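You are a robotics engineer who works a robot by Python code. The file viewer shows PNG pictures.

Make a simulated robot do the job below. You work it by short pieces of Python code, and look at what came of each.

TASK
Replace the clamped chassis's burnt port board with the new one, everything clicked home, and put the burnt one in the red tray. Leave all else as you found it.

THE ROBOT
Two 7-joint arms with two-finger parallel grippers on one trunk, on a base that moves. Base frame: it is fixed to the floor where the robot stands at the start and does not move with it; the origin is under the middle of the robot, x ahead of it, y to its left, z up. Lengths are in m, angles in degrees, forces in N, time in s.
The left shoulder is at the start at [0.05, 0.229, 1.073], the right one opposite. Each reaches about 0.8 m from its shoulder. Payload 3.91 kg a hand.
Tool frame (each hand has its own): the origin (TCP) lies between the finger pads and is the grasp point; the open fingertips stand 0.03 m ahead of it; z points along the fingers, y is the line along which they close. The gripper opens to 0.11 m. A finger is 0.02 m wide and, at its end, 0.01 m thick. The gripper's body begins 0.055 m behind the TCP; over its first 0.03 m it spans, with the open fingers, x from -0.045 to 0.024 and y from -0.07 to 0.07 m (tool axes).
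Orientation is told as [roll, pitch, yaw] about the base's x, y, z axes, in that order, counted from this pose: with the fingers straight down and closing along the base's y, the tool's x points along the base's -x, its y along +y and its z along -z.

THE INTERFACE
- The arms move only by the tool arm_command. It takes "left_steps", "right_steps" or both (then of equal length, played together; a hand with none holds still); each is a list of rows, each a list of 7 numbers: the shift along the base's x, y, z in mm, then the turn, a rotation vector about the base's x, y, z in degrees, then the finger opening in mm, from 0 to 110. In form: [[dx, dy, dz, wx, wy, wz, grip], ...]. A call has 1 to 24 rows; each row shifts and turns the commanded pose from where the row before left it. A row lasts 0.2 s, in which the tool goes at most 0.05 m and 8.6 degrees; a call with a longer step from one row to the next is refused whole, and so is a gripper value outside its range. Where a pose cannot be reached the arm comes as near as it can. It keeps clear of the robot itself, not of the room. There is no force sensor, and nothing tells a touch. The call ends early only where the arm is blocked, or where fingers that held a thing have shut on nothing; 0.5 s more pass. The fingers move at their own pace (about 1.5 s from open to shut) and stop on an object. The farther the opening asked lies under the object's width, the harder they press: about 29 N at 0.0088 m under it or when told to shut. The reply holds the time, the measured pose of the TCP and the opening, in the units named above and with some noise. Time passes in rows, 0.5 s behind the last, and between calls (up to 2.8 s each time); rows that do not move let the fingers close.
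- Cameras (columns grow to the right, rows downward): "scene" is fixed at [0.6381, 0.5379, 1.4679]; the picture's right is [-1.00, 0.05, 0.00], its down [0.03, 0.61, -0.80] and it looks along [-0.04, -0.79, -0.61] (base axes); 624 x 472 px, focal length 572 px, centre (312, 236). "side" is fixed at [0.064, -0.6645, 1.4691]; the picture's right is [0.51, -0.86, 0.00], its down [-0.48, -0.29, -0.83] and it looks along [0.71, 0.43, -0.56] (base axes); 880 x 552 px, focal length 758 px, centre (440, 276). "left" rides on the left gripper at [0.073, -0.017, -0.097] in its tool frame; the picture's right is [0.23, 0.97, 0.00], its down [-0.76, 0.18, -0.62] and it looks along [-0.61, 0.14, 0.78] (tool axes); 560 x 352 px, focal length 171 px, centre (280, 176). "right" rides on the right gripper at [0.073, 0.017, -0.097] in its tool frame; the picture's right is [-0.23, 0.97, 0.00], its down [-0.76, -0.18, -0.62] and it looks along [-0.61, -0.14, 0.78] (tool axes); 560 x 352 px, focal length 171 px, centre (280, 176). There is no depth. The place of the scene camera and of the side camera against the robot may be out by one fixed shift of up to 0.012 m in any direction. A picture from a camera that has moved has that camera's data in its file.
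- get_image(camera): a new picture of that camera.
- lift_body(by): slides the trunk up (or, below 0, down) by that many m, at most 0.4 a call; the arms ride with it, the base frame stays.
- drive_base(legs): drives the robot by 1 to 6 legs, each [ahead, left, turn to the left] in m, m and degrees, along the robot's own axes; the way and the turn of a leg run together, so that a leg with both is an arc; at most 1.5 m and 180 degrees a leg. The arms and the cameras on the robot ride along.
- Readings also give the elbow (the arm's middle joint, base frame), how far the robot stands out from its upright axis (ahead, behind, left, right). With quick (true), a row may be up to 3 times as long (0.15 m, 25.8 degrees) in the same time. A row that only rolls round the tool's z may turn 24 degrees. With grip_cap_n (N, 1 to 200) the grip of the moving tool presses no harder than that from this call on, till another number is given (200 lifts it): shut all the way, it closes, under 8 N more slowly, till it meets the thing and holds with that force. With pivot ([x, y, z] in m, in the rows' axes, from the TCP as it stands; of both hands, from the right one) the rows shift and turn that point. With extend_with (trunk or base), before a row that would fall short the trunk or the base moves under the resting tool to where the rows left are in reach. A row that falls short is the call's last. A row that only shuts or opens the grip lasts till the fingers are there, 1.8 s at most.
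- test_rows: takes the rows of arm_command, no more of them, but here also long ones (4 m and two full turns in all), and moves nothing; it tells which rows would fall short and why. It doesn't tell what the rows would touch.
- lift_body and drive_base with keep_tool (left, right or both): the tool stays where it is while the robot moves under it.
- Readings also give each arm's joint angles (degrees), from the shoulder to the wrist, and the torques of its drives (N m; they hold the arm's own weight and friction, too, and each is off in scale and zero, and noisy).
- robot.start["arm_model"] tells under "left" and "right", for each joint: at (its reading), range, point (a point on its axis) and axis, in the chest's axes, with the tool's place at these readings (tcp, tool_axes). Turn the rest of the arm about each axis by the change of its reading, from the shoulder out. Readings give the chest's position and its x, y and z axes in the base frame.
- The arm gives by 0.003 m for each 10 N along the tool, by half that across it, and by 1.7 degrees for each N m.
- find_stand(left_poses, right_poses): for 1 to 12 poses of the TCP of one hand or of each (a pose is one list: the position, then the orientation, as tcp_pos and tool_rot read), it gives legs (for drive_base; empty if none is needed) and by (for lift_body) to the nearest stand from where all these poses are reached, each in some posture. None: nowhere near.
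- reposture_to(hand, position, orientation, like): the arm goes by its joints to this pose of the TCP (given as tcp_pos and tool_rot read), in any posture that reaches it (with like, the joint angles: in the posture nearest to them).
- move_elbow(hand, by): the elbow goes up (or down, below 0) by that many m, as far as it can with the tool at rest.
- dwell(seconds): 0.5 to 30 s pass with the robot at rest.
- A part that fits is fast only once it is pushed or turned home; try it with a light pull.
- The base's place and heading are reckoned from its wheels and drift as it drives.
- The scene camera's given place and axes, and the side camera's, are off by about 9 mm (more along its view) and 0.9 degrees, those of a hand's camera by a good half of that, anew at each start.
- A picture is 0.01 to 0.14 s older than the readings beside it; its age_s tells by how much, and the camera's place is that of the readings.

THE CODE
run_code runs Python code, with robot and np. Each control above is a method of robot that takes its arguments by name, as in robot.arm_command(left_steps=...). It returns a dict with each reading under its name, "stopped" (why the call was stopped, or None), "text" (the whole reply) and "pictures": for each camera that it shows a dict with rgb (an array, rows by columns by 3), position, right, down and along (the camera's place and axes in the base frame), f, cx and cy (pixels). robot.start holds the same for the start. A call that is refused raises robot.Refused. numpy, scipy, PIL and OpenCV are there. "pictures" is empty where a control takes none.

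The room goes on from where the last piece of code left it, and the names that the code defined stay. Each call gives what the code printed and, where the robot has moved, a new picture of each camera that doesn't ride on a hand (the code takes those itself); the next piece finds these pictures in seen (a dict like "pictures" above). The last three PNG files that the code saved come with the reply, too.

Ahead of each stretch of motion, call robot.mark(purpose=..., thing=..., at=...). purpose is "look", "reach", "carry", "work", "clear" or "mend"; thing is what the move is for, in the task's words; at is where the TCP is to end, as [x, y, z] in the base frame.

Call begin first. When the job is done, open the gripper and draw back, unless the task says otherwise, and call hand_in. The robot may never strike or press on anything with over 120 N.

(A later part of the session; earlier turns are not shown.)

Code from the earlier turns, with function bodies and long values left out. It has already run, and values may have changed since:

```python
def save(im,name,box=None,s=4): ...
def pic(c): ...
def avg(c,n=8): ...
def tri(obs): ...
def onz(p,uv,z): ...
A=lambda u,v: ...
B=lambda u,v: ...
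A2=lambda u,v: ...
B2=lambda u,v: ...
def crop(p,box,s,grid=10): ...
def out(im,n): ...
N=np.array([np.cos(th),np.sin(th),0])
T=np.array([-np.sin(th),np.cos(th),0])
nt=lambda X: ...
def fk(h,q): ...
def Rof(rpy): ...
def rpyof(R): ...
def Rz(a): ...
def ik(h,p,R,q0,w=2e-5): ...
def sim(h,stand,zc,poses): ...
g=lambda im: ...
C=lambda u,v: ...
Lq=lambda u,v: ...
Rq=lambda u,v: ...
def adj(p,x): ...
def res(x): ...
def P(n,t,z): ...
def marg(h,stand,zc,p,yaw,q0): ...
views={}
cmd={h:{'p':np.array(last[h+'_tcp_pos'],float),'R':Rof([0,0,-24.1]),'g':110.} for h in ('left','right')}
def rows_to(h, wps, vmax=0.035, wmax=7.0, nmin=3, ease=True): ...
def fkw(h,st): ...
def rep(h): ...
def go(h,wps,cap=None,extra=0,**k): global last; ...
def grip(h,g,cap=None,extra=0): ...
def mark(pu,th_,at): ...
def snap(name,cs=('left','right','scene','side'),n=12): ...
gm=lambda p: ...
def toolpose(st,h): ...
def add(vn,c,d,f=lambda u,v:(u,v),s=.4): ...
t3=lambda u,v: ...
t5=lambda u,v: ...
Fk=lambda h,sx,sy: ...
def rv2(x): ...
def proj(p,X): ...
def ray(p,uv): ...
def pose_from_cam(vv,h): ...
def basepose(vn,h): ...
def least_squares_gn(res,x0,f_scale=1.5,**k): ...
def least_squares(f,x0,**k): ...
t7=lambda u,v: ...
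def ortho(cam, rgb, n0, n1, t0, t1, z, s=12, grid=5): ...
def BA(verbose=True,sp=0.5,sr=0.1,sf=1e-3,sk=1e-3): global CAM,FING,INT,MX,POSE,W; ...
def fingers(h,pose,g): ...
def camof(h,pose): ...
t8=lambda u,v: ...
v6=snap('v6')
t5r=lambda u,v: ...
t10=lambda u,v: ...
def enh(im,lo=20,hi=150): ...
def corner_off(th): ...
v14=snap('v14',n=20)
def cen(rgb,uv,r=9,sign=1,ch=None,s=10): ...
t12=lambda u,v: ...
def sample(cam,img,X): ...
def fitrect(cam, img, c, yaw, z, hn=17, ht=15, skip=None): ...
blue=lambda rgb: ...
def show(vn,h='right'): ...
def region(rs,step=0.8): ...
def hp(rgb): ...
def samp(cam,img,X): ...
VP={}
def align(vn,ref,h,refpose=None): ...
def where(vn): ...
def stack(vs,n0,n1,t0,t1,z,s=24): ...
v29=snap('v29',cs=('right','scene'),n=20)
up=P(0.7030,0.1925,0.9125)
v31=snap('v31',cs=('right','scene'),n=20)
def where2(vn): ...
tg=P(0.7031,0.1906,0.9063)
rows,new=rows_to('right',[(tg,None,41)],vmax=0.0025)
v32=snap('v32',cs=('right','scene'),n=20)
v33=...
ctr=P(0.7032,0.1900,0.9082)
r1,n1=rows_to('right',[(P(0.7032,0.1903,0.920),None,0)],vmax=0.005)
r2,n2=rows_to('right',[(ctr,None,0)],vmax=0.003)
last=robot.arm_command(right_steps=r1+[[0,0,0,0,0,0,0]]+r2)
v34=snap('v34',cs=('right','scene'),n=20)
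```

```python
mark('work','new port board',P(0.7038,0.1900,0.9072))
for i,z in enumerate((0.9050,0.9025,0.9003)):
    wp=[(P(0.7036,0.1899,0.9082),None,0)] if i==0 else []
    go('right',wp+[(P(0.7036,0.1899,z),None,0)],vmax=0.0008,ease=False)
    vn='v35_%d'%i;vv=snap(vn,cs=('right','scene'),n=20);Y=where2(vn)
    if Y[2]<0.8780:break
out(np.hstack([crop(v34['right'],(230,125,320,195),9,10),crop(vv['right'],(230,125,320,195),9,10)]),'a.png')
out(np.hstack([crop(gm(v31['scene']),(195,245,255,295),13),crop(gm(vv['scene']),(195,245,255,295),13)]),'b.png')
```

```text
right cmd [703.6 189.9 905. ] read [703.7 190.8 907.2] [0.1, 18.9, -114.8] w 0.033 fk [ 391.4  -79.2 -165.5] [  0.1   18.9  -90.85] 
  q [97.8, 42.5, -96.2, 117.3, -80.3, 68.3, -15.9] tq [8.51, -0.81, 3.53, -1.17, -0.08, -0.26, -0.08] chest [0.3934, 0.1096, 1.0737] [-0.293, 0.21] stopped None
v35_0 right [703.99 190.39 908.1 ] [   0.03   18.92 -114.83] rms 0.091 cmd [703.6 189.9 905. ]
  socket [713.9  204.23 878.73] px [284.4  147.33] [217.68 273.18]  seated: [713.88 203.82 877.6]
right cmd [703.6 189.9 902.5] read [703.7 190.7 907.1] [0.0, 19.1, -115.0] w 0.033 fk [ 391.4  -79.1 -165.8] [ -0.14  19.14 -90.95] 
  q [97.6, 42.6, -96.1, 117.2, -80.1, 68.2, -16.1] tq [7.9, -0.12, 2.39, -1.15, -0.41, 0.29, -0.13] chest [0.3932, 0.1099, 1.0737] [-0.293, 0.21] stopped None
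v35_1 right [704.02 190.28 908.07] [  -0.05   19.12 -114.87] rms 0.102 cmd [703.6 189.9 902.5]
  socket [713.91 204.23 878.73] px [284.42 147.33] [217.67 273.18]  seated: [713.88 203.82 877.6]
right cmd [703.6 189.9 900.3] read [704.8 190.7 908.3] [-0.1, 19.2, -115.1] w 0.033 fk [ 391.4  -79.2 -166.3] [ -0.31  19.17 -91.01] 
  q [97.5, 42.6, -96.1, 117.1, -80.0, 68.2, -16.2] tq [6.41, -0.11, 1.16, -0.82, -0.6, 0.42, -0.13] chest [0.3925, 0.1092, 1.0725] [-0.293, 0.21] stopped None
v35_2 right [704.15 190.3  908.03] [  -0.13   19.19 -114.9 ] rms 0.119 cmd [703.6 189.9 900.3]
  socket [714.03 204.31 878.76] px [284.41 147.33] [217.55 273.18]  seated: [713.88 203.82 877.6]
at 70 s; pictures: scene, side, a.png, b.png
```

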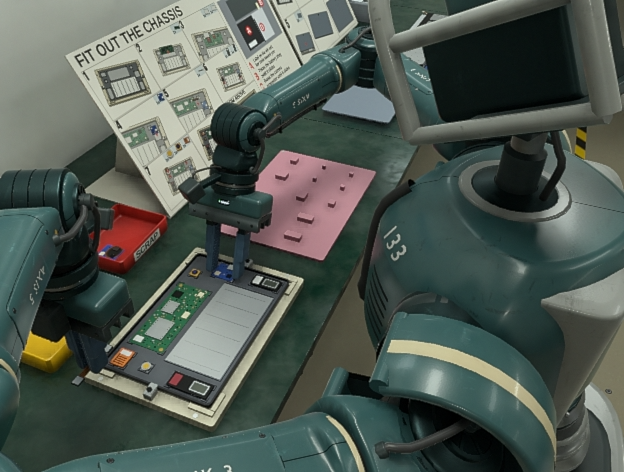

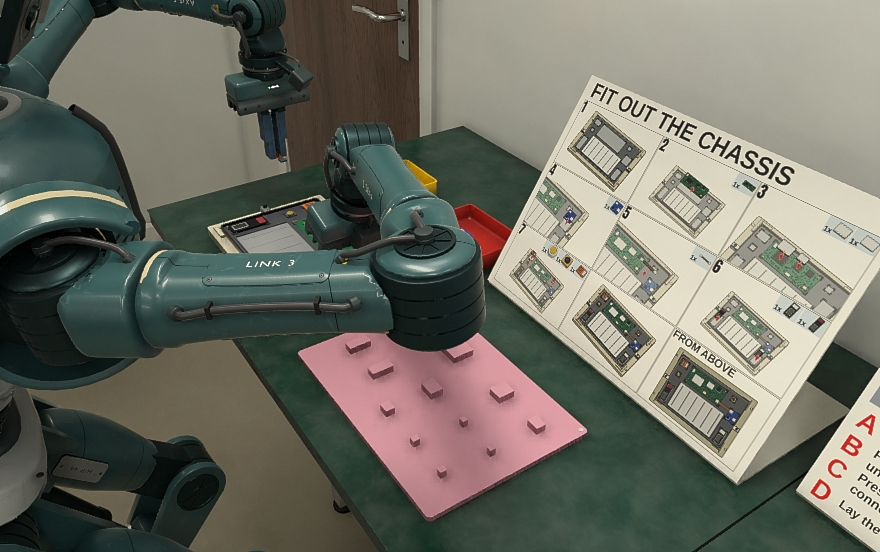

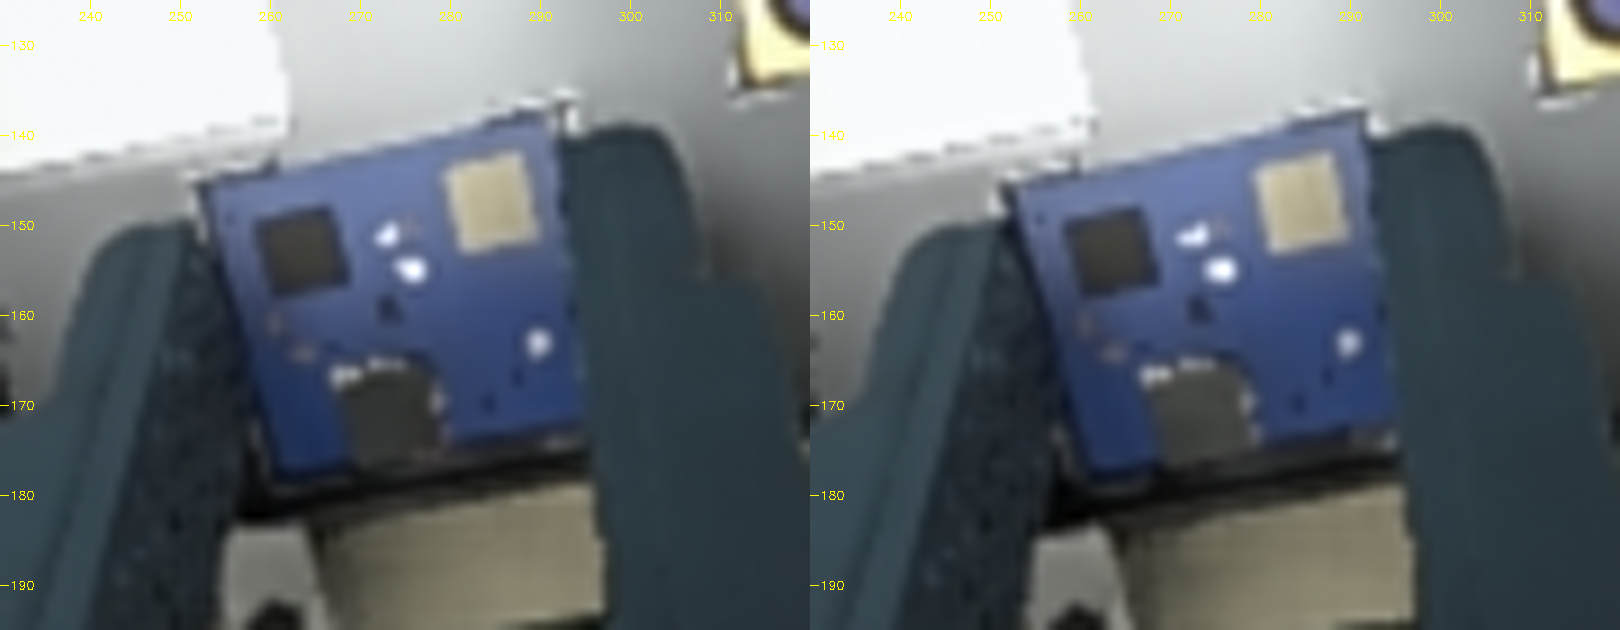

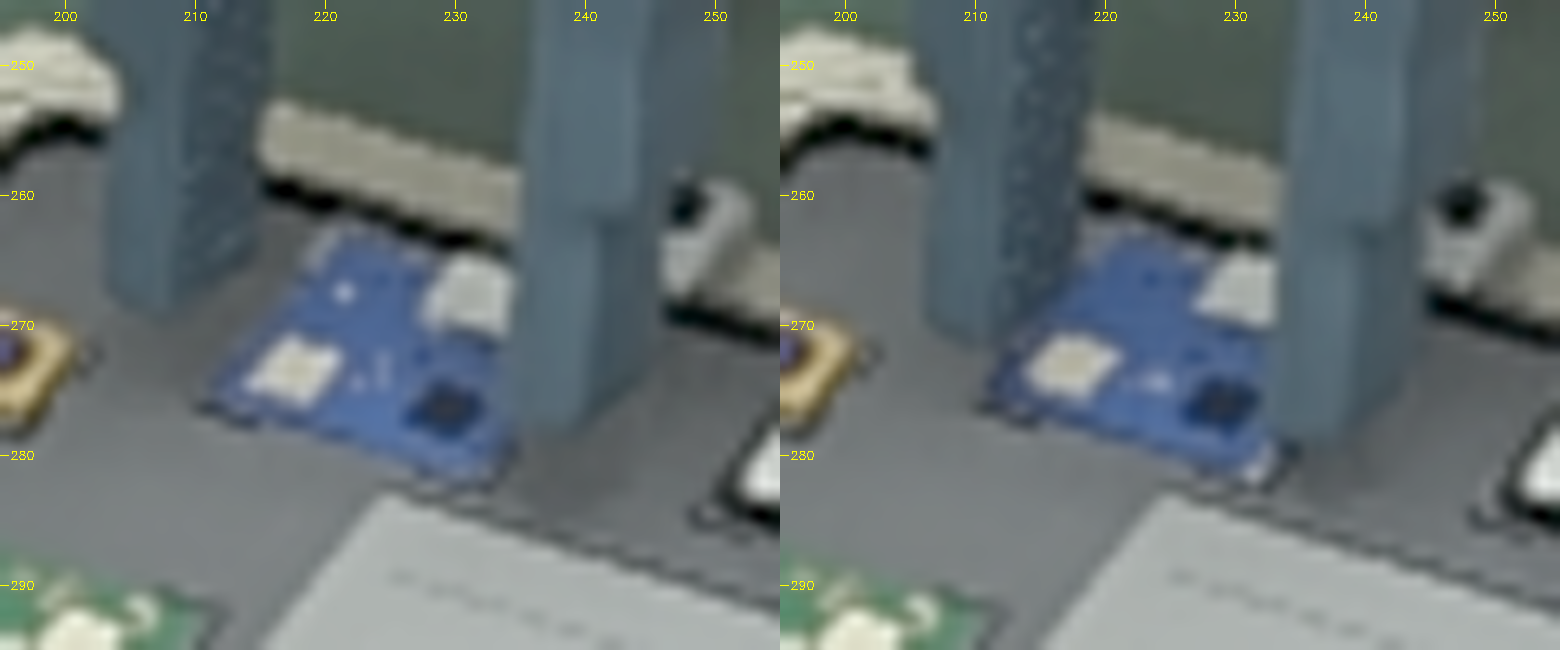

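```python
tg=P(0.7026,0.1950,0.9030)
mark('work','new port board',P(0.7038,0.1950,0.9089))
r0,n0=rows_to('right',[(P(0.7033,0.1901,0.9078),None,0)],vmax=0.003,ease=False);cmd['right']=n0
r1,n1=rows_to('right',[(P(0.7031,0.1905,0.9115),None,38),(P(0.7026,0.1950,0.9150),None,38)],vmax=0.004,ease=False);cmd['right']=n1
last=robot.arm_command(right_steps=r0+[[0,0,0,0,0,0,0],[0,0,0,0,0,0,38]]+r1);rep('right')
v36=snap('v36',cs=('right','scene'),n=20);Y=where2('v36')
if np.abs(nt(Y)*1000-[713.88,203.82,878.6]).max()<0.9:
    r2,n2=rows_to('right',[(tg,None,12)],vmax=0.0015,ease=False)
    last=robot.arm_command(right_steps=[[0,0,0,0,0,0,12]]+r2+[[0,0,0,0,0,0,12]]*2);cmd['right']=n2;rep('right')
    v37=snap('v37',cs=('right','scene'),n=20);pz=align('v37','v15','right')[0][2]
    if pz<0.9093:
        r1,n1=rows_to('right',[(P(0.7026,0.1950,0.9105),None,12),(P(0.7030,0.1925,0.9125),None,12)],vmax=0.003,ease=False)
        last=robot.arm_command(right_steps=r1+[[0,0,0,0,0,0,12],[0,0,0,0,0,0,41]]);n1['g']=41;cmd['right']=n1;rep('right')
        v38=snap('v38',cs=('right','scene'),n=20);where2('v38')
        out(np.hstack([crop(v31['right'],(230,125,320,195),9,10),crop(v38['right'],(230,125,320,195),9,10)]),'a.png')
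        out(np.hstack([crop(gm(v31['scene']),(195,245,255,295),13),crop(gm(v38['scene']),(195,245,255,295),13)]),'b.png')
def pat(vn):
    a=views[vn]['scene']['rgb'][270:278,213:222,0].astype(float);print(vn,(a/a[3,4]*10).round().astype(int)[1:7,1:8].tolist())
for vn in ('v14','v31','v38'):
    if vn in views:pat(vn)
```

```text
right cmd [702.6 195.  915. ] read [701.9 194.9 916. ] [0.0, 18.8, -115.0] w 0.0382 fk [ 390.4  -74.6 -156.8] [  0.05  18.84 -90.9 ] 
  q [98.5, 41.7, -95.3, 117.1, -79.4, 69.2, -15.1] tq [11.56, -0.85, 5.26, -0.42, 0.11, -0.33, 0.06] chest [0.3949, 0.1098, 1.0727] [-0.293, 0.21] stopped None
v36 right [703.26 194.97 916.27] [  -0.01   18.85 -114.9 ] rms 0.234 cmd [702.6 195.  915. ]
  socket [713.99 204.08 878.97] px [286.71 150.72] [217.58 273.01]  seated: [713.88 203.82 877.6]
right cmd [702.6 195.  903. ] read [703.5 195.1 907.9] [0.3, 19.0, -114.9] w 0.0119 fk [ 391.3  -74.3 -164.7] [  0.15  19.01 -90.92] 
  q [97.5, 41.7, -95.7, 117.1, -80.6, 68.4, -15.1] tq [8.1, -0.45, 2.51, -0.96, -0.2, -0.04, -0.03] chest [0.3936, 0.1092, 1.0728] [-0.293, 0.21] stopped None
v37 right [703.2  194.93 908.87] [   0.21   19.02 -114.8 ] rms 0.142 cmd [702.6 195.  903. ]
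right cmd [703.  192.5 912.5] read [702.7 191.9 912.6] [0.0, 18.8, -114.9] w 0.041 fk [ 390.1  -76.9 -160.5] [  0.02  18.75 -90.81] 
  q [97.9, 42.1, -95.3, 117.3, -79.9, 69.2, -15.4] tq [10.86, -0.27, 5.2, -0.86, 0.08, -0.44, 0.02] chest [0.3947, 0.1087, 1.0723] [-0.293, 0.21] stopped None
v38 right [702.96 192.29 912.99] [  -0.04   18.85 -114.86] rms 0.227 cmd [703.  192.5 912.5]
  socket [713.77 203.79 877.73] px [286.18 148.61] [217.83 273.55]  seated: [713.88 203.82 877.6]
v14 [[3, 3, 6, 9, 6, 5, 5], [3, 6, 10, 10, 10, 11, 10], [4, 9, 10, 10, 11, 11, 8], [6, 9, 10, 10, 11, 9, 5], [3, 4, 6, 8, 9, 5, 4], [3, 3, 3, 4, 4, 3, 3]]
v31 [[3, 3, 6, 9, 6, 5, 4], [3, 6, 10, 10, 10, 11, 10], [5, 9, 11, 10, 10, 11, 8], [8, 9, 11, 10, 11, 9, 4], [4, 4, 6, 7, 9, 5, 3], [3, 3, 3, 3, 4, 3, 3]]
v38 [[3, 3, 6, 9, 6, 4, 4], [3, 5, 10, 10, 10, 11, 10], [5, 10, 11, 10, 10, 11, 8], [7, 10, 11, 10, 11, 10, 5], [3, 4, 6, 7, 9, 5, 3], [3, 3, 3, 4, 4, 3, 3]]
at 77 s; pictures: scene, side, a.png, b.png
```

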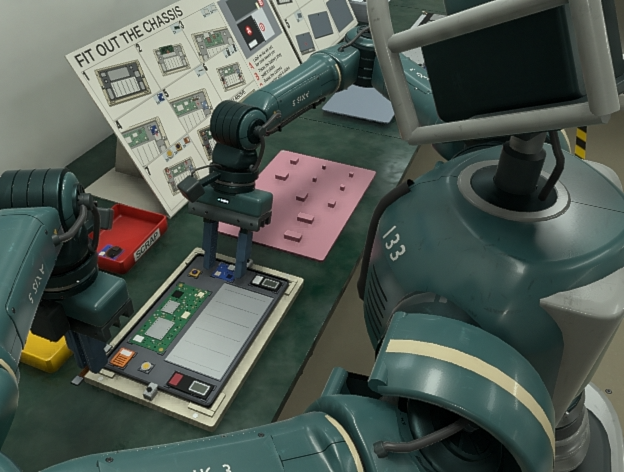

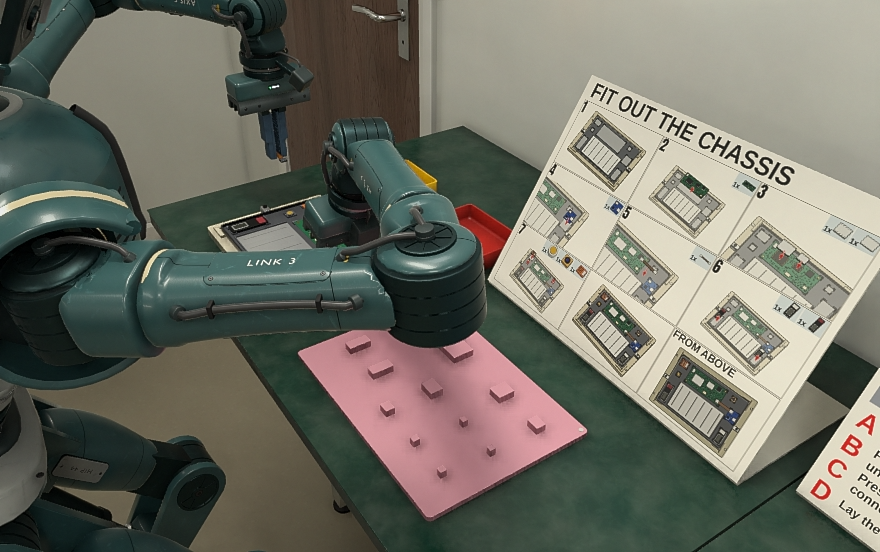

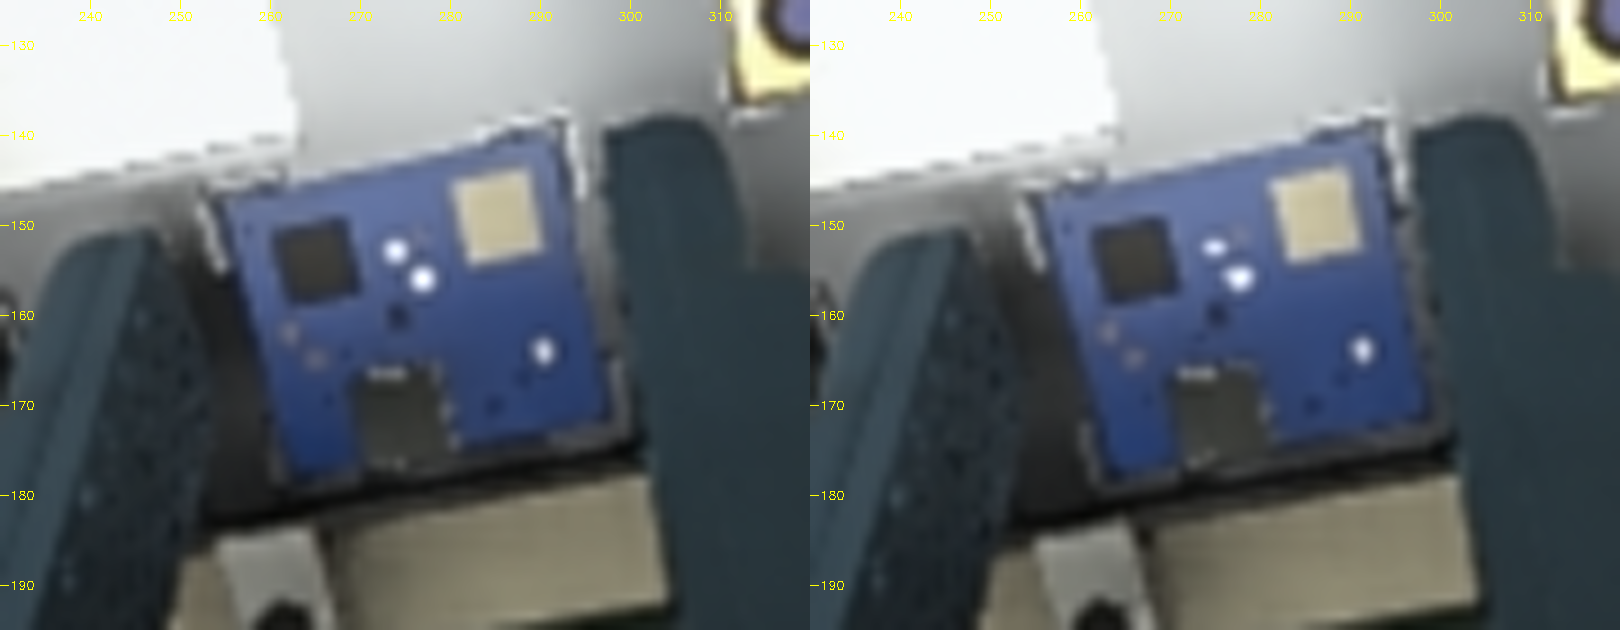

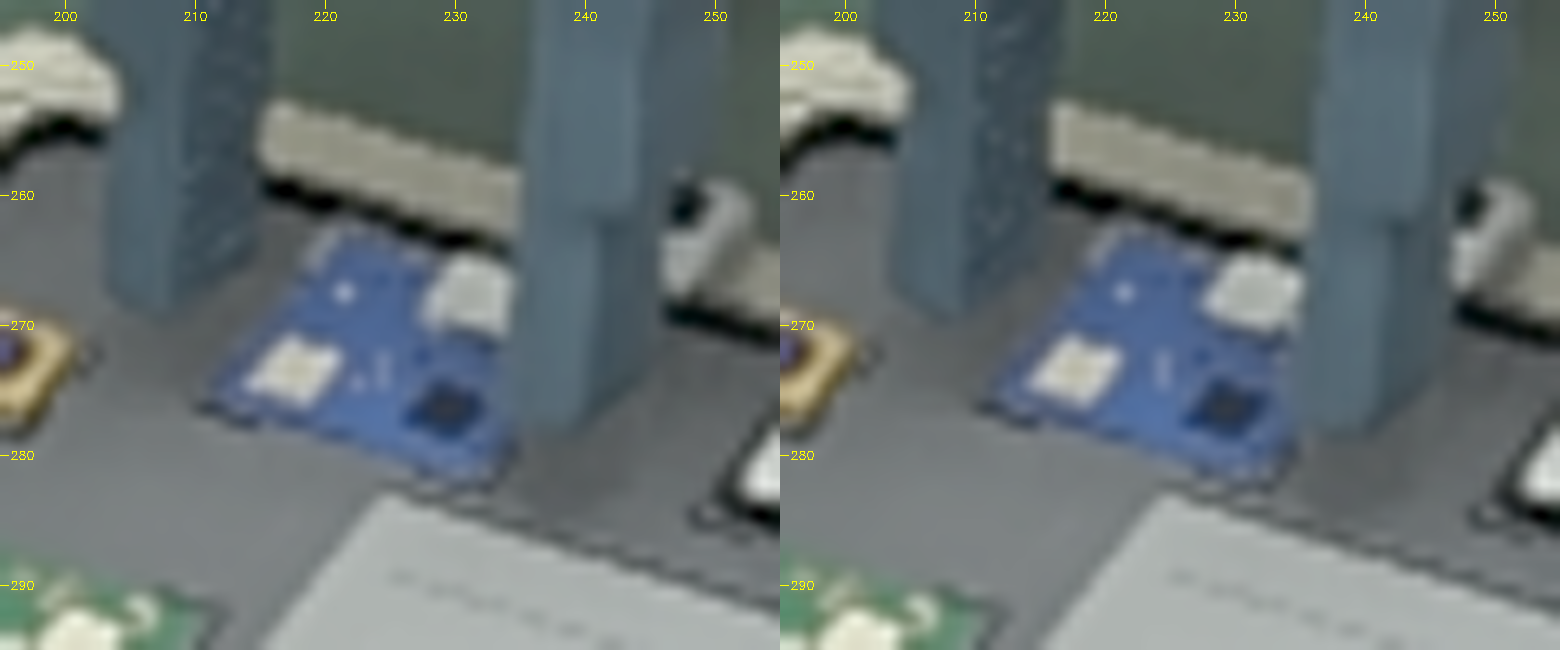

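```python
def shift2(camA,imA,camB,imB,X):
    a=samp(camA,hp(imA).astype(float),X);im=hp(imB).astype(float)
    f=lambda x:samp(camB,im,X+(x[0]*N+x[1]*T)/1000)-a
    x=np.zeros(2)
    for it in range(10):
        r=f(x);J=np.stack([(f(x+.05*e)-f(x-.05*e))/.1 for e in np.eye(2)],1);w=1/np.sqrt(1+(r/.2)**2);x-=np.linalg.solve(J.T@(J*w[:,None]),J.T@(w*r))
    return x.round(3)
RG={'sock':region([(708.5,719.5,197.5,209.5,877.6)],.4),'chip':region([(689,701,196,209,878)],.4),'cam':region([(736,758,208,228,878.5)],.4),'sockM':region([(705,722,244,261,877.6)],.4)}
for a,b in [('v31','v38'),('v31','v32'),('v14','v31'),('v14','v38'),('v14','v15'),('v14','v12'),('v14','v11')]:
    print(a,b,'hand',{k:shift2(camof('right',VP[(a,'right')]),views[a]['right']['rgb'],camof('right',VP[(b,'right')]),views[b]['right']['rgb'],X).tolist() for k,X in RG.items()})
    print('      scene',{k:shift2(CAM['scene'],views[a]['scene']['rgb'],CAM['scene'],views[b]['scene']['rgb'],X).tolist() for k,X in RG.items()})
```

```text
v31 v38 hand {'sock': [0.008, 0.047], 'chip': [-0.16, -0.109], 'cam': [-0.044, -0.013], 'sockM': [-0.033, -0.016]}
      scene {'sock': [-0.103, -0.026], 'chip': [-0.032, -0.031], 'cam': [0.007, 0.014], 'sockM': [-0.005, 0.002]}
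v31 v32 hand {'sock': [0.081, 0.168], 'chip': [-0.173, 0.01], 'cam': [-0.008, 0.04], 'sockM': [0.009, -0.063]}
      scene {'sock': [-0.42, 0.076], 'chip': [-0.284, 0.204], 'cam': [0.031, 0.016], 'sockM': [-0.017, 0.008]}
v14 v31 hand {'sock': [0.165, -0.083], 'chip': [0.189, 0.013], 'cam': [-0.005, -0.024], 'sockM': [-0.005, 0.082]}
      scene {'sock': [0.302, 0.14], 'chip': [-1.23, 1.532], 'cam': [-0.027, -0.012], 'sockM': [0.001, -0.0]}
v14 v38 hand {'sock': [0.237, -0.026], 'chip': [0.024, -0.041], 'cam': [-0.017, -0.042], 'sockM': [0.021, 0.085]}
      scene {'sock': [0.187, 0.111], 'chip': [-1.243, 1.542], 'cam': [-0.017, 0.001], 'sockM': [-0.005, 0.001]}
v14 v15 hand {'sock': [0.165, 0.076], 'chip': [0.002, 0.099], 'cam': [0.013, 0.005], 'sockM': [0.045, 0.038]}
      scene {'sock': [-0.153, 0.19], 'chip': [0.199, 0.469], 'cam': [0.001, 0.009], 'sockM': [-0.016, 0.017]}
v14 v12 hand {'sock': [0.126, 0.069], 'chip': [-0.105, -0.227], 'cam': [-0.016, -0.048], 'sockM': [-0.0, -0.019]}
      scene {'sock': [-0.022, -0.086], 'chip': [-0.029, 0.296], 'cam': [-0.045, 0.038], 'sockM': [-0.028, -0.005]}
v14 v11 hand {'sock': [0.014, 0.462], 'chip': [0.025, -0.953], 'cam': [0.011, -0.119], 'sockM': [-0.06, -0.054]}
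      scene {'sock': [0.155, -0.078], 'chip': [-0.331, 0.307], 'cam': [-0.108, 0.091], 'sockM': [-0.059, 0.046]}
at 77 s; pictures: none, as the robot has not moved
```

```python
tg=P(0.70385,0.1906,0.9073)
mark('work','new port board (light pull check)',tg)
go('right',[(tg,None,37)],vmax=0.0025)
v39=snap('v39',cs=('right','scene'),n=20);where2('v39');pat('v39')
print([(nt(x)*1000).round(2) for x in fingers('right',VP[('v39','right')],0.033)])
print([(nt(x)*1000).round(2) for x in fingers('right',VP[('v32','right')],0.033)])
```

```text
right cmd [703.85 190.6  907.3 ] read [704.8 191.8 908.4] [0.0, 18.8, -114.9] w 0.0367 fk [ 391.8  -78.4 -165.4] [  0.01  18.79 -90.95] 
  q [97.3, 42.3, -95.6, 117.1, -80.5, 68.8, -15.7] tq [11.46, 0.18, 5.24, -0.44, 0.16, -0.33, -0.08] chest [0.3947, 0.1087, 1.0723] [-0.293, 0.21] stopped None
v39 right [704.35 191.23 907.93] [   0.02   18.85 -114.84] rms 0.149 cmd [703.85 190.6  907.3 ]
  socket [713.76 203.77 877.68] px [284.11 148.8 ] [217.89 273.56]  seated: [713.88 203.82 877.6]
v39 [[3, 3, 6, 9, 6, 5, 4], [2, 5, 10, 10, 10, 11, 10], [4, 9, 10, 10, 10, 11, 8], [7, 9, 10, 10, 11, 10, 5], [3, 4, 6, 7, 9, 5, 3], [3, 2, 3, 4, 4, 3, 3]]
[array([722.18, 210.09, 882.68]), array([686.58, 210.12, 882.67]), array([722.17, 191.73, 876.41]), array([686.57, 191.76, 876.4 ])]
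[array([721.52, 208.86, 881.93]), array([685.92, 208.91, 881.93]), array([721.5 , 190.51, 875.63]), array([685.9 , 190.56, 875.64])]
at 78 s; pictures: scene, side
```

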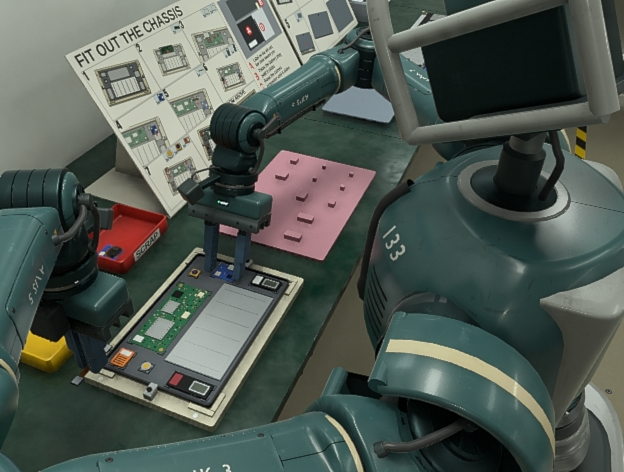

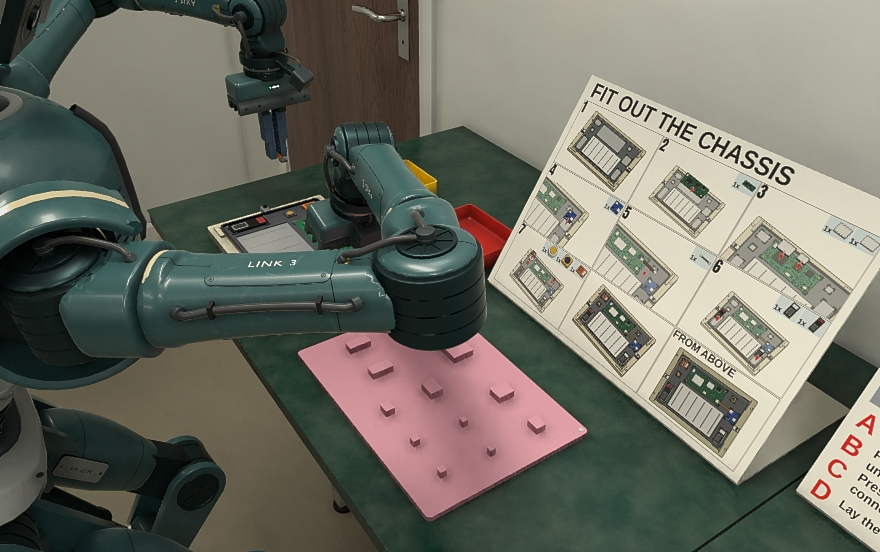

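```python
go('right',[(P(0.70340,0.1903,0.9068),None,37)],nmin=1,ease=False,extra=1)
v40=snap('v40',cs=('right','scene'),n=20);where2('v40');pat('v40')
F=fingers('right',VP[('v40','right')],0.033);cn=nt(F[2:].mean(0))*1000;print(cn)
if abs(cn[0]-703.8)<0.3 and cn[2]<876.2:
    grip('right',0,cap=3,extra=4)
    v41=snap('v41',cs=('right','scene'),n=20);where2('v41');pat('v41')
```

```text
right cmd [703.4 190.3 906.8] read [704.7 191.8 908.5] [0.0, 18.8, -114.9] w 0.0367 fk [ 391.5  -78.4 -165.4] [ -0.09  18.82 -90.99] 
  q [97.3, 42.3, -95.6, 117.1, -80.4, 68.8, -15.7] tq [11.37, -0.07, 5.33, -0.93, 0.09, -0.45, 0.0] chest [0.3947, 0.1087, 1.0723] [-0.293, 0.21] stopped None
v40 right [704.23 191.2  908.04] [   0.02   18.84 -114.83] rms 0.155 cmd [703.4 190.3 906.8]
  socket [713.76 203.8  877.69] px [284.25 148.67] [217.89 273.56]  seated: [713.88 203.82 877.6]
v40 [[3, 3, 6, 9, 6, 5, 4], [3, 5, 10, 10, 10, 11, 10], [4, 9, 11, 10, 10, 11, 8], [7, 9, 10, 10, 11, 10, 5], [3, 4, 6, 8, 9, 5, 3], [3, 3, 3, 4, 4, 3, 3]]
[704.2434 191.7076 876.5151]
at 79 s; pictures: scene, side
```

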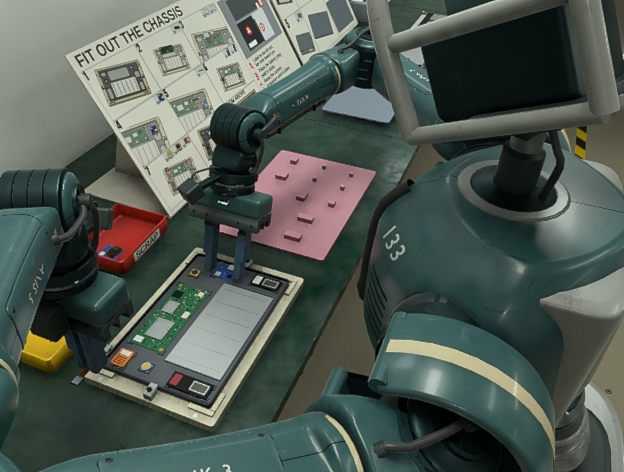

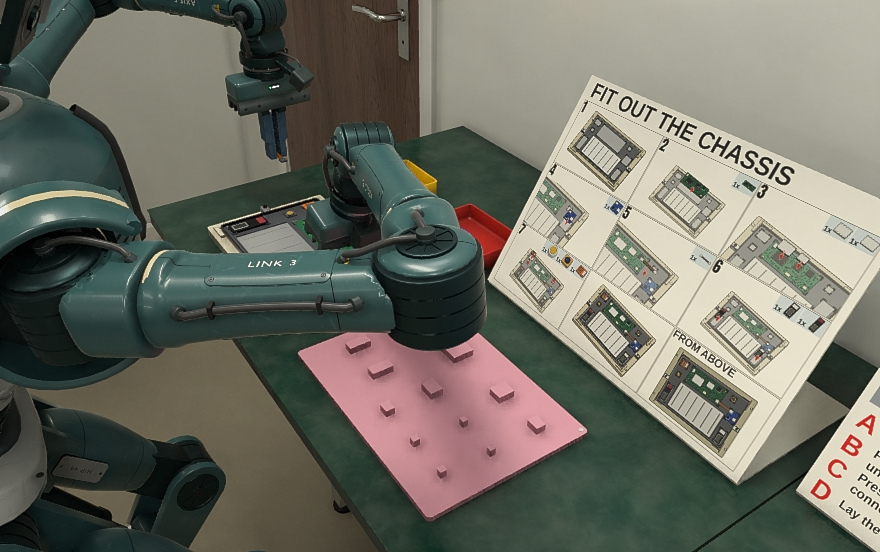

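```python
go('right',[(P(0.70310,0.1900,0.9062),None,37)],nmin=2,ease=False)
v41=snap('v41',cs=('right','scene'),n=20);where2('v41');pat('v41')
F=fingers('right',VP[('v41','right')],0.033);cn=nt(F[2:].mean(0))*1000;print(cn)
if abs(cn[0]-703.8)<0.35 and cn[2]<876.1:
    grip('right',0,cap=2,extra=4)
    v42=snap('v42',cs=('right','scene'),n=20);where2('v42');pat('v42')
```

```text
right cmd [703.1 190.  906.2] read [705.6 192.  906.5] [0.0, 18.8, -114.9] w 0.0367 fk [ 391.7  -78.5 -166.5] [ -0.04  18.79 -90.98] 
  q [97.2, 42.3, -95.7, 117.1, -80.6, 68.7, -15.7] tq [11.16, -0.14, 4.97, -0.73, 0.12, -0.44, -0.04] chest [0.3947, 0.1087, 1.0723] [-0.293, 0.21] stopped None
v41 right [704.38 191.22 907.16] [  -0.03   18.8  -114.83] rms 0.153 cmd [703.1 190.  906.2]
  socket [713.77 203.88 877.74] px [284.06 148.8 ] [217.87 273.57]  seated: [713.88 203.82 877.6]
v41 [[3, 3, 6, 9, 6, 4, 4], [2, 5, 10, 10, 10, 11, 10], [4, 10, 11, 10, 10, 11, 7], [7, 10, 10, 10, 11, 10, 5], [3, 4, 6, 7, 9, 5, 3], [3, 2, 3, 4, 4, 3, 3]]
[704.3637 191.7108 875.6334]
at 79 s; pictures: scene, side
```

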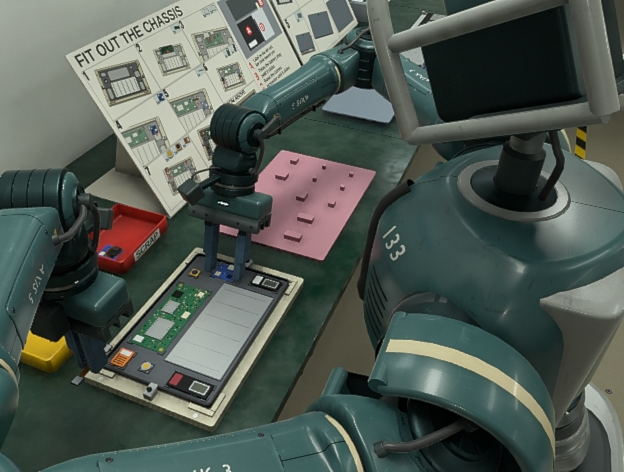

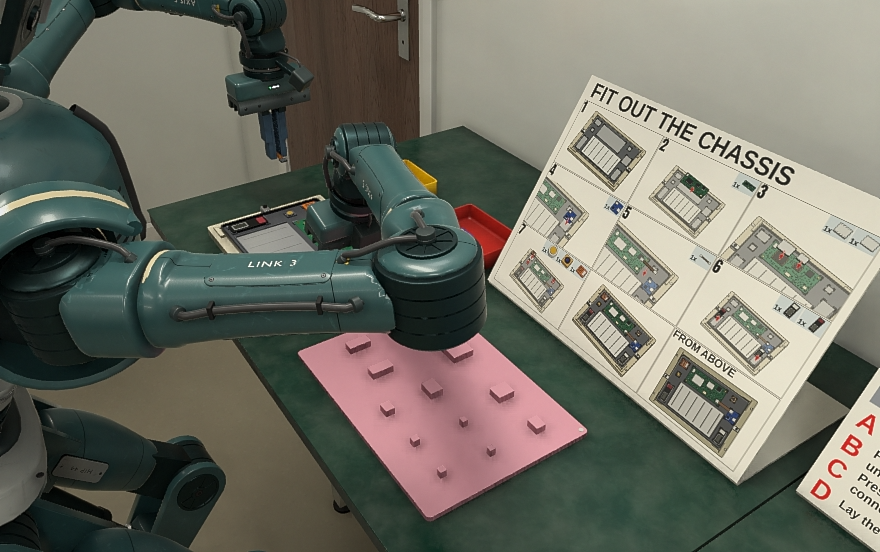

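```python
grip('right',0,cap=3,extra=4)
v42=snap('v42',cs=('right','scene'),n=20);where2('v42');pat('v42')
def cmp(a,b):
    print(a,b,'hand',{k:shift2(camof('right',VP[(a,'right')]),views[a]['right']['rgb'],camof('right',VP[(b,'right')]),views[b]['right']['rgb'],X).tolist() for k,X in RG.items()})
    print('      scene',{k:shift2(CAM['scene'],views[a]['scene']['rgb'],CAM['scene'],views[b]['scene']['rgb'],X).tolist() for k,X in RG.items()})
cmp('v41','v42')
out(np.hstack([crop(v41['right'],(230,125,320,195),9,10),crop(v42['right'],(230,125,320,195),9,10)]),'a.png')
```

```text
right cmd [703.1 190.  906.2] read [703.7 190.8 906.4] [-0.1, 18.8, -114.9] w 0.0337 fk [ 391.2  -78.5 -165.9] [ -0.08  18.89 -90.99] 
  q [97.2, 42.4, -95.6, 117.2, -80.5, 68.7, -15.7] tq [11.44, -0.17, 5.36, -0.9, 0.06, -0.47, -0.02] chest [0.3947, 0.1087, 1.0723] [-0.293, 0.21] stopped None
v42 right [703.84 190.57 907.17] [  -0.12   18.88 -114.89] rms 0.11 cmd [703.1 190.  906.2]
  socket [713.76 203.88 877.71] px [284.57 147.96] [217.87 273.58]  seated: [713.88 203.82 877.6]
v42 [[3, 3, 6, 9, 6, 5, 4], [3, 5, 10, 10, 10, 11, 10], [4, 10, 11, 10, 10, 11, 7], [6, 10, 11, 10, 11, 10, 5], [3, 4, 6, 7, 9, 5, 3], [3, 3, 3, 4, 4, 3, 3]]
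v41 v42 hand {'sock': [0.129, -0.024], 'chip': [-0.047, -0.086], 'cam': [0.017, 0.004], 'sockM': [0.044, 0.014]}
      scene {'sock': [-0.066, 0.01], 'chip': [0.02, 0.073], 'cam': [-0.026, 0.02], 'sockM': [0.007, 0.008]}
at 81 s; pictures: scene, side, a.png
```

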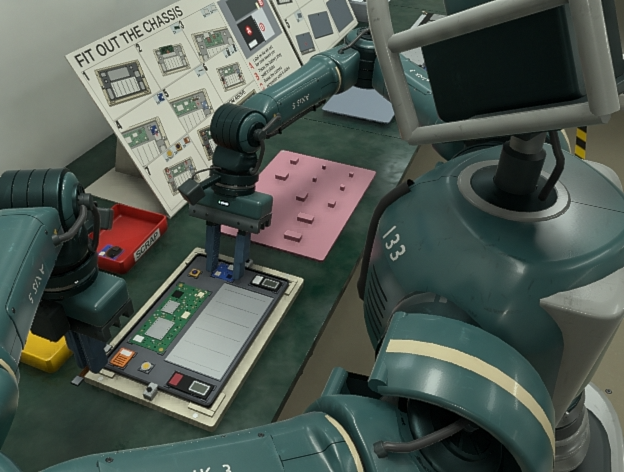

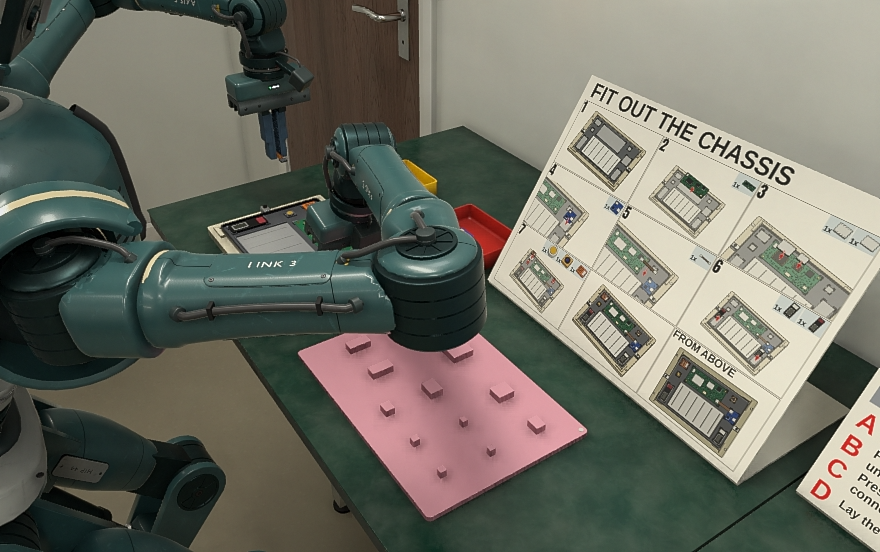

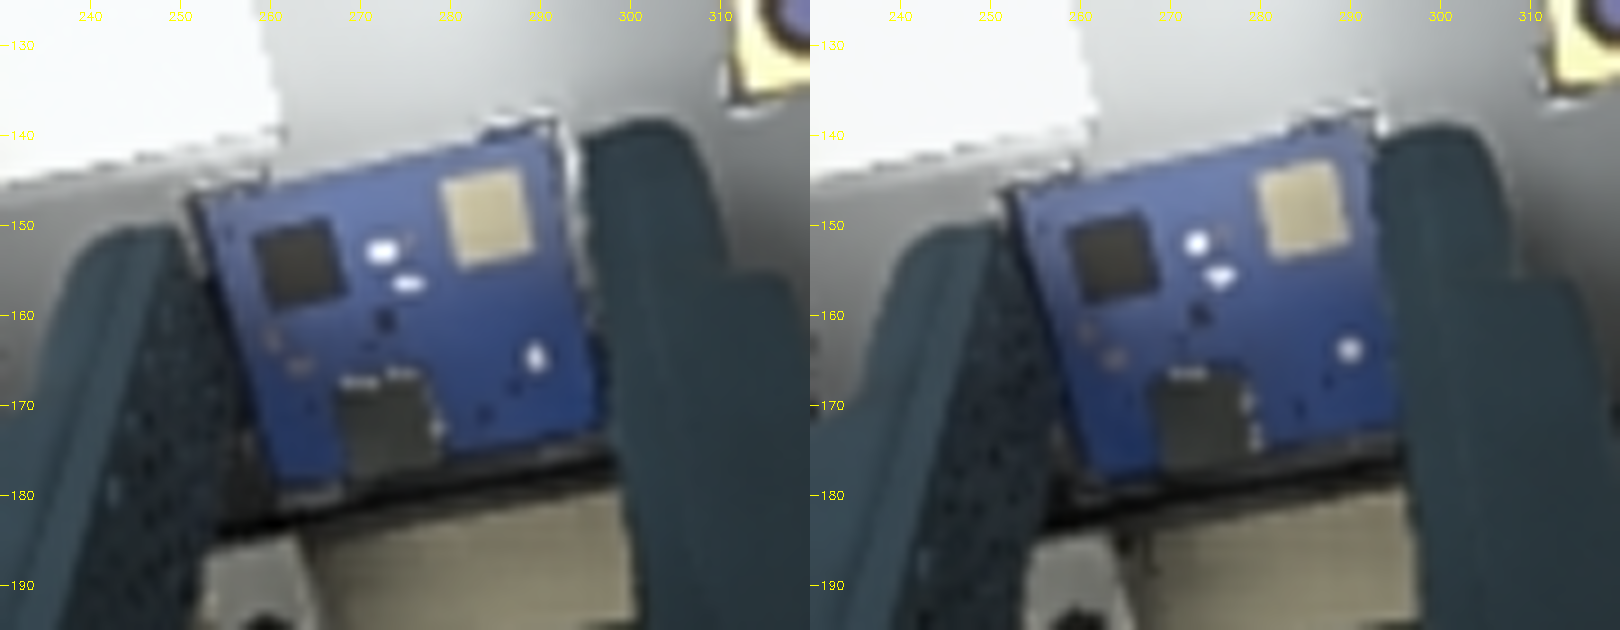

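```python
go('right',[(P(0.70325,0.1901,0.9073),None,0)],nmin=3,ease=False)
v43=snap('v43',cs=('right','scene'),n=20);where2('v43');pat('v43');cmp('v42','v43')
out(np.hstack([crop(gm(v42['scene']),(195,245,255,295),13),crop(gm(v43['scene']),(195,245,255,295),13)]),'b.png')
```

```text
right cmd [703.25 190.1  907.3 ] read [703.7 190.8 906.4] [-0.1, 18.8, -114.9] w 0.0338 fk [ 391.2  -78.8 -166. ] [ -0.1   18.8  -90.99] 
  q [97.2, 42.4, -95.6, 117.2, -80.5, 68.8, -15.7] tq [12.63, -0.38, 5.9, -0.89, 0.2, -0.31, 0.05] chest [0.3948, 0.1087, 1.0722] [-0.293, 0.21] stopped None
v43 right [703.85 190.57 907.17] [  -0.13   18.87 -114.89] rms 0.111 cmd [703.25 190.1  907.3 ]
  socket [713.76 203.87 877.73] px [284.56 147.97] [217.87 273.57]  seated: [713.88 203.82 877.6]
v43 [[3, 3, 6, 9, 6, 4, 4], [3, 5, 10, 10, 10, 11, 10], [4, 10, 11, 10, 10, 11, 8], [6, 10, 10, 10, 11, 10, 5], [3, 4, 6, 7, 9, 5, 3], [3, 3, 3, 4, 4, 3, 3]]
v42 v43 hand {'sock': [-0.017, -0.006], 'chip': [-0.02, -0.002], 'cam': [0.001, 0.0], 'sockM': [0.003, -0.003]}
      scene {'sock': [0.0, -0.019], 'chip': [-0.082, 0.032], 'cam': [0.003, -0.002], 'sockM': [0.003, -0.003]}
at 82 s; pictures: scene, side, b.png
```

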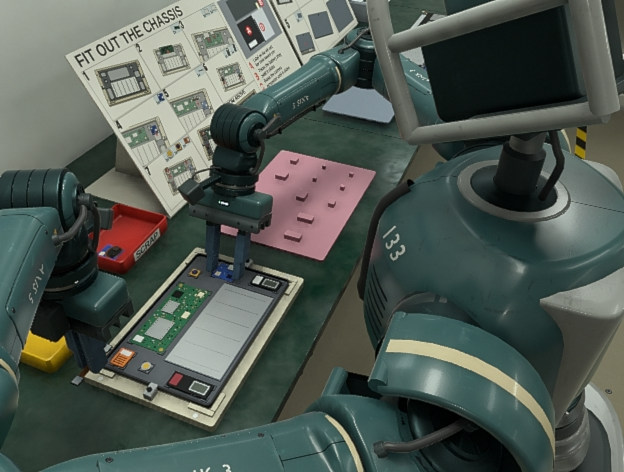

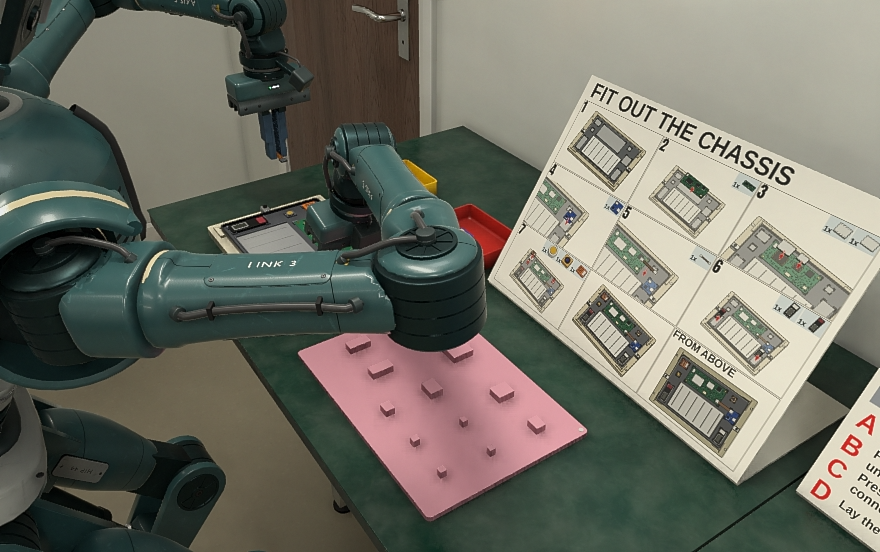

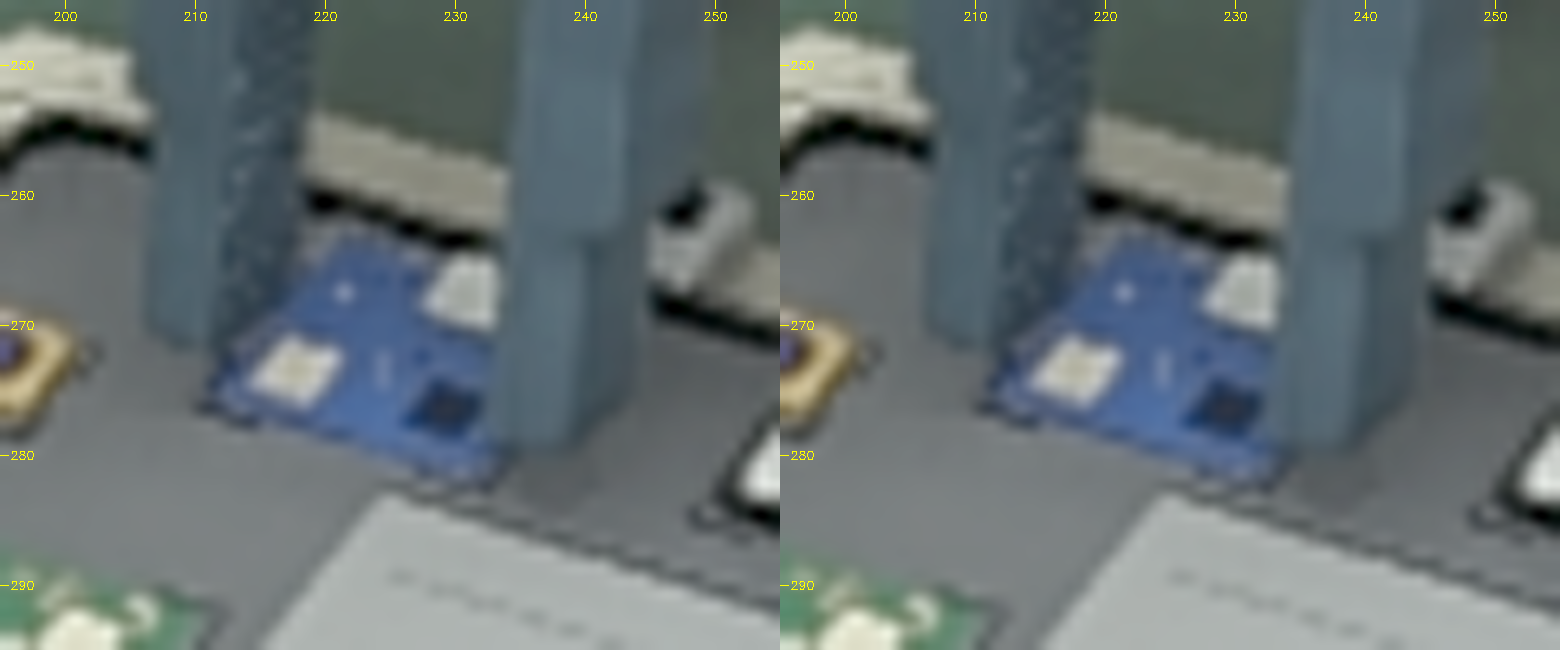

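```python
print('left width',last['left_gripper_width'])
rp_=P(0.70,-0.07,0.955)
mark('clear','new port board',rp_)
grip('right',42)
v44=snap('v44',cs=('right','scene','left'),n=20);where2('v44');pat('v44')
rr,nr=rows_to('right',[(P(0.7035,0.1895,0.935),None,60),(P(0.703,0.165,0.953),None,60),(rp_,Rof([0,10,-115]),60)],vmax=0.028)
for r_ in rr[:2]:r_[6]=42.
hv=P(0.7130,0.2263,0.9208)
rl,nl=rows_to('left',[(P(0.716,0.29,0.968),None,0),(P(0.7135,0.238,0.948),None,0),(hv,None,0)],vmax=0.028)
rl=[[0,0,0,0,0,0,0]]*3+rl
while len(rr)<len(rl):rr.append([0,0,0,0,0,0,60.])
while len(rl)<len(rr):rl.insert(0,[0,0,0,0,0,0,0])
t=robot.test_rows(left_steps=rl,right_steps=rr);print(len(rr),t['text'])
if 'every row' in t['text'] and last['right_gripper_width']>0.04:
    mark('carry','flex cable back to its sockets',P(0.7135,0.227,0.9067))
    last=robot.arm_command(left_steps=rl,right_steps=rr);cmd['left']=nl;cmd['right']=nr;rep('left');rep('right')
    v45=snap('v45',n=20)
    VP[('v4','left')]=POSE[('v4','left')];print(nt(POSE[('v4','left')][0])*1000,rpyof(POSE[('v4','left')][1]))
    for vn in('v5','v6','v45'):align(vn,'v4','left');print(cen(views[vn]['left']['rgb'],(300.5,115.3),r=13))
    out(np.hstack([crop(v6['left'],(255,70,345,180),9,10),crop(v45['left'],(255,70,345,180),9,10)]),'a.png')
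    out(np.hstack([crop(gm(v45['scene']),(180,240,250,310),10),crop(gm(v45['side']),(310,220,380,290),10)]),'b.png')
```

```text
left width 0.0059
right cmd [703.25 190.1  907.3 ] read [703.4 190.3 908.2] [-0.1, 18.8, -114.9] w 0.0416 fk [ 390.9  -78.7 -164.9] [ -0.16  18.83 -91.  ] 
  q [97.3, 42.4, -95.5, 117.2, -80.3, 68.9, -15.7] tq [11.37, -0.22, 5.36, -0.92, 0.1, -0.43, 0.02] chest [0.3947, 0.1087, 1.0723] [-0.293, 0.21] stopped None
v44 right [703.87 190.6  908.52] [  -0.1    18.83 -114.87] rms 0.208 cmd [703.25 190.1  907.3 ]
  socket [713.84 203.78 877.63] px [284.71 147.77] [217.85 273.57]  seated: [713.88 203.82 877.6]
v44 [[3, 3, 6, 9, 6, 5, 4], [3, 5, 10, 10, 10, 11, 10], [5, 10, 11, 10, 10, 11, 8], [7, 10, 11, 10, 11, 10, 5], [3, 4, 6, 8, 9, 5, 3], [3, 2, 3, 4, 4, 3, 3]]
14 every row is in reach
left cmd [713.  226.3 920.8] read [712.  225.4 920.8] [-0.2, -0.1, 65.2] w 0.0059 fk [ 399.4  -45.  -153.3] [-0.14 -0.08 89.03] 
  q [108.7, 6.5, -103.9, 94.0, -72.0, 77.7, -7.7] tq [11.55, 2.71, 6.01, -1.76, -0.05, -0.35, 0.23] chest [0.3946, 0.1086, 1.0724] [-0.293, 0.21] stopped None
right cmd [700. -70. 955.] read [700.4 -69.7 956.9] [-0.2, 9.9, -115.0] w 0.0599 fk [ 384.3 -339.7 -116.6] [ -0.18   9.87 -90.88] 
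  q [102.2, 77.9, -90.3, 112.9, -75.0, 93.9, -52.6] tq [7.42, -1.56, 5.15, -0.41, 0.11, -0.26, 0.07] chest [0.3946, 0.1086, 1.0724] [-0.293, 0.21] stopped None
[714.0865 227.4366 906.7957] [-0.1883 -0.1172 65.1215]
v5 left [713.72 227.36 906.95] [-0.17 -0.09 65.08] rms 0.133 cmd [713.3 226.3 906.8]
((np.float64(299.9742730299667), np.float64(115.276115427303)), np.float64(180.2))
v6 left [713.54 227.86 920.68] [-0.1  -0.05 65.1 ] rms 0.17 cmd [713.  226.3 920.8]
((np.float64(299.4916846287139), np.float64(112.81114703520561)), np.float64(236.60999999999999))
v45 left [712.32 225.17 920.66] [-0.16 -0.07 65.07] rms 0.179 cmd [713.  226.3 920.8]
((np.float64(300.63985363706394), np.float64(115.12242214152086)), np.float64(181.74))
at 85 s; pictures: scene, side, a.png, b.png
```

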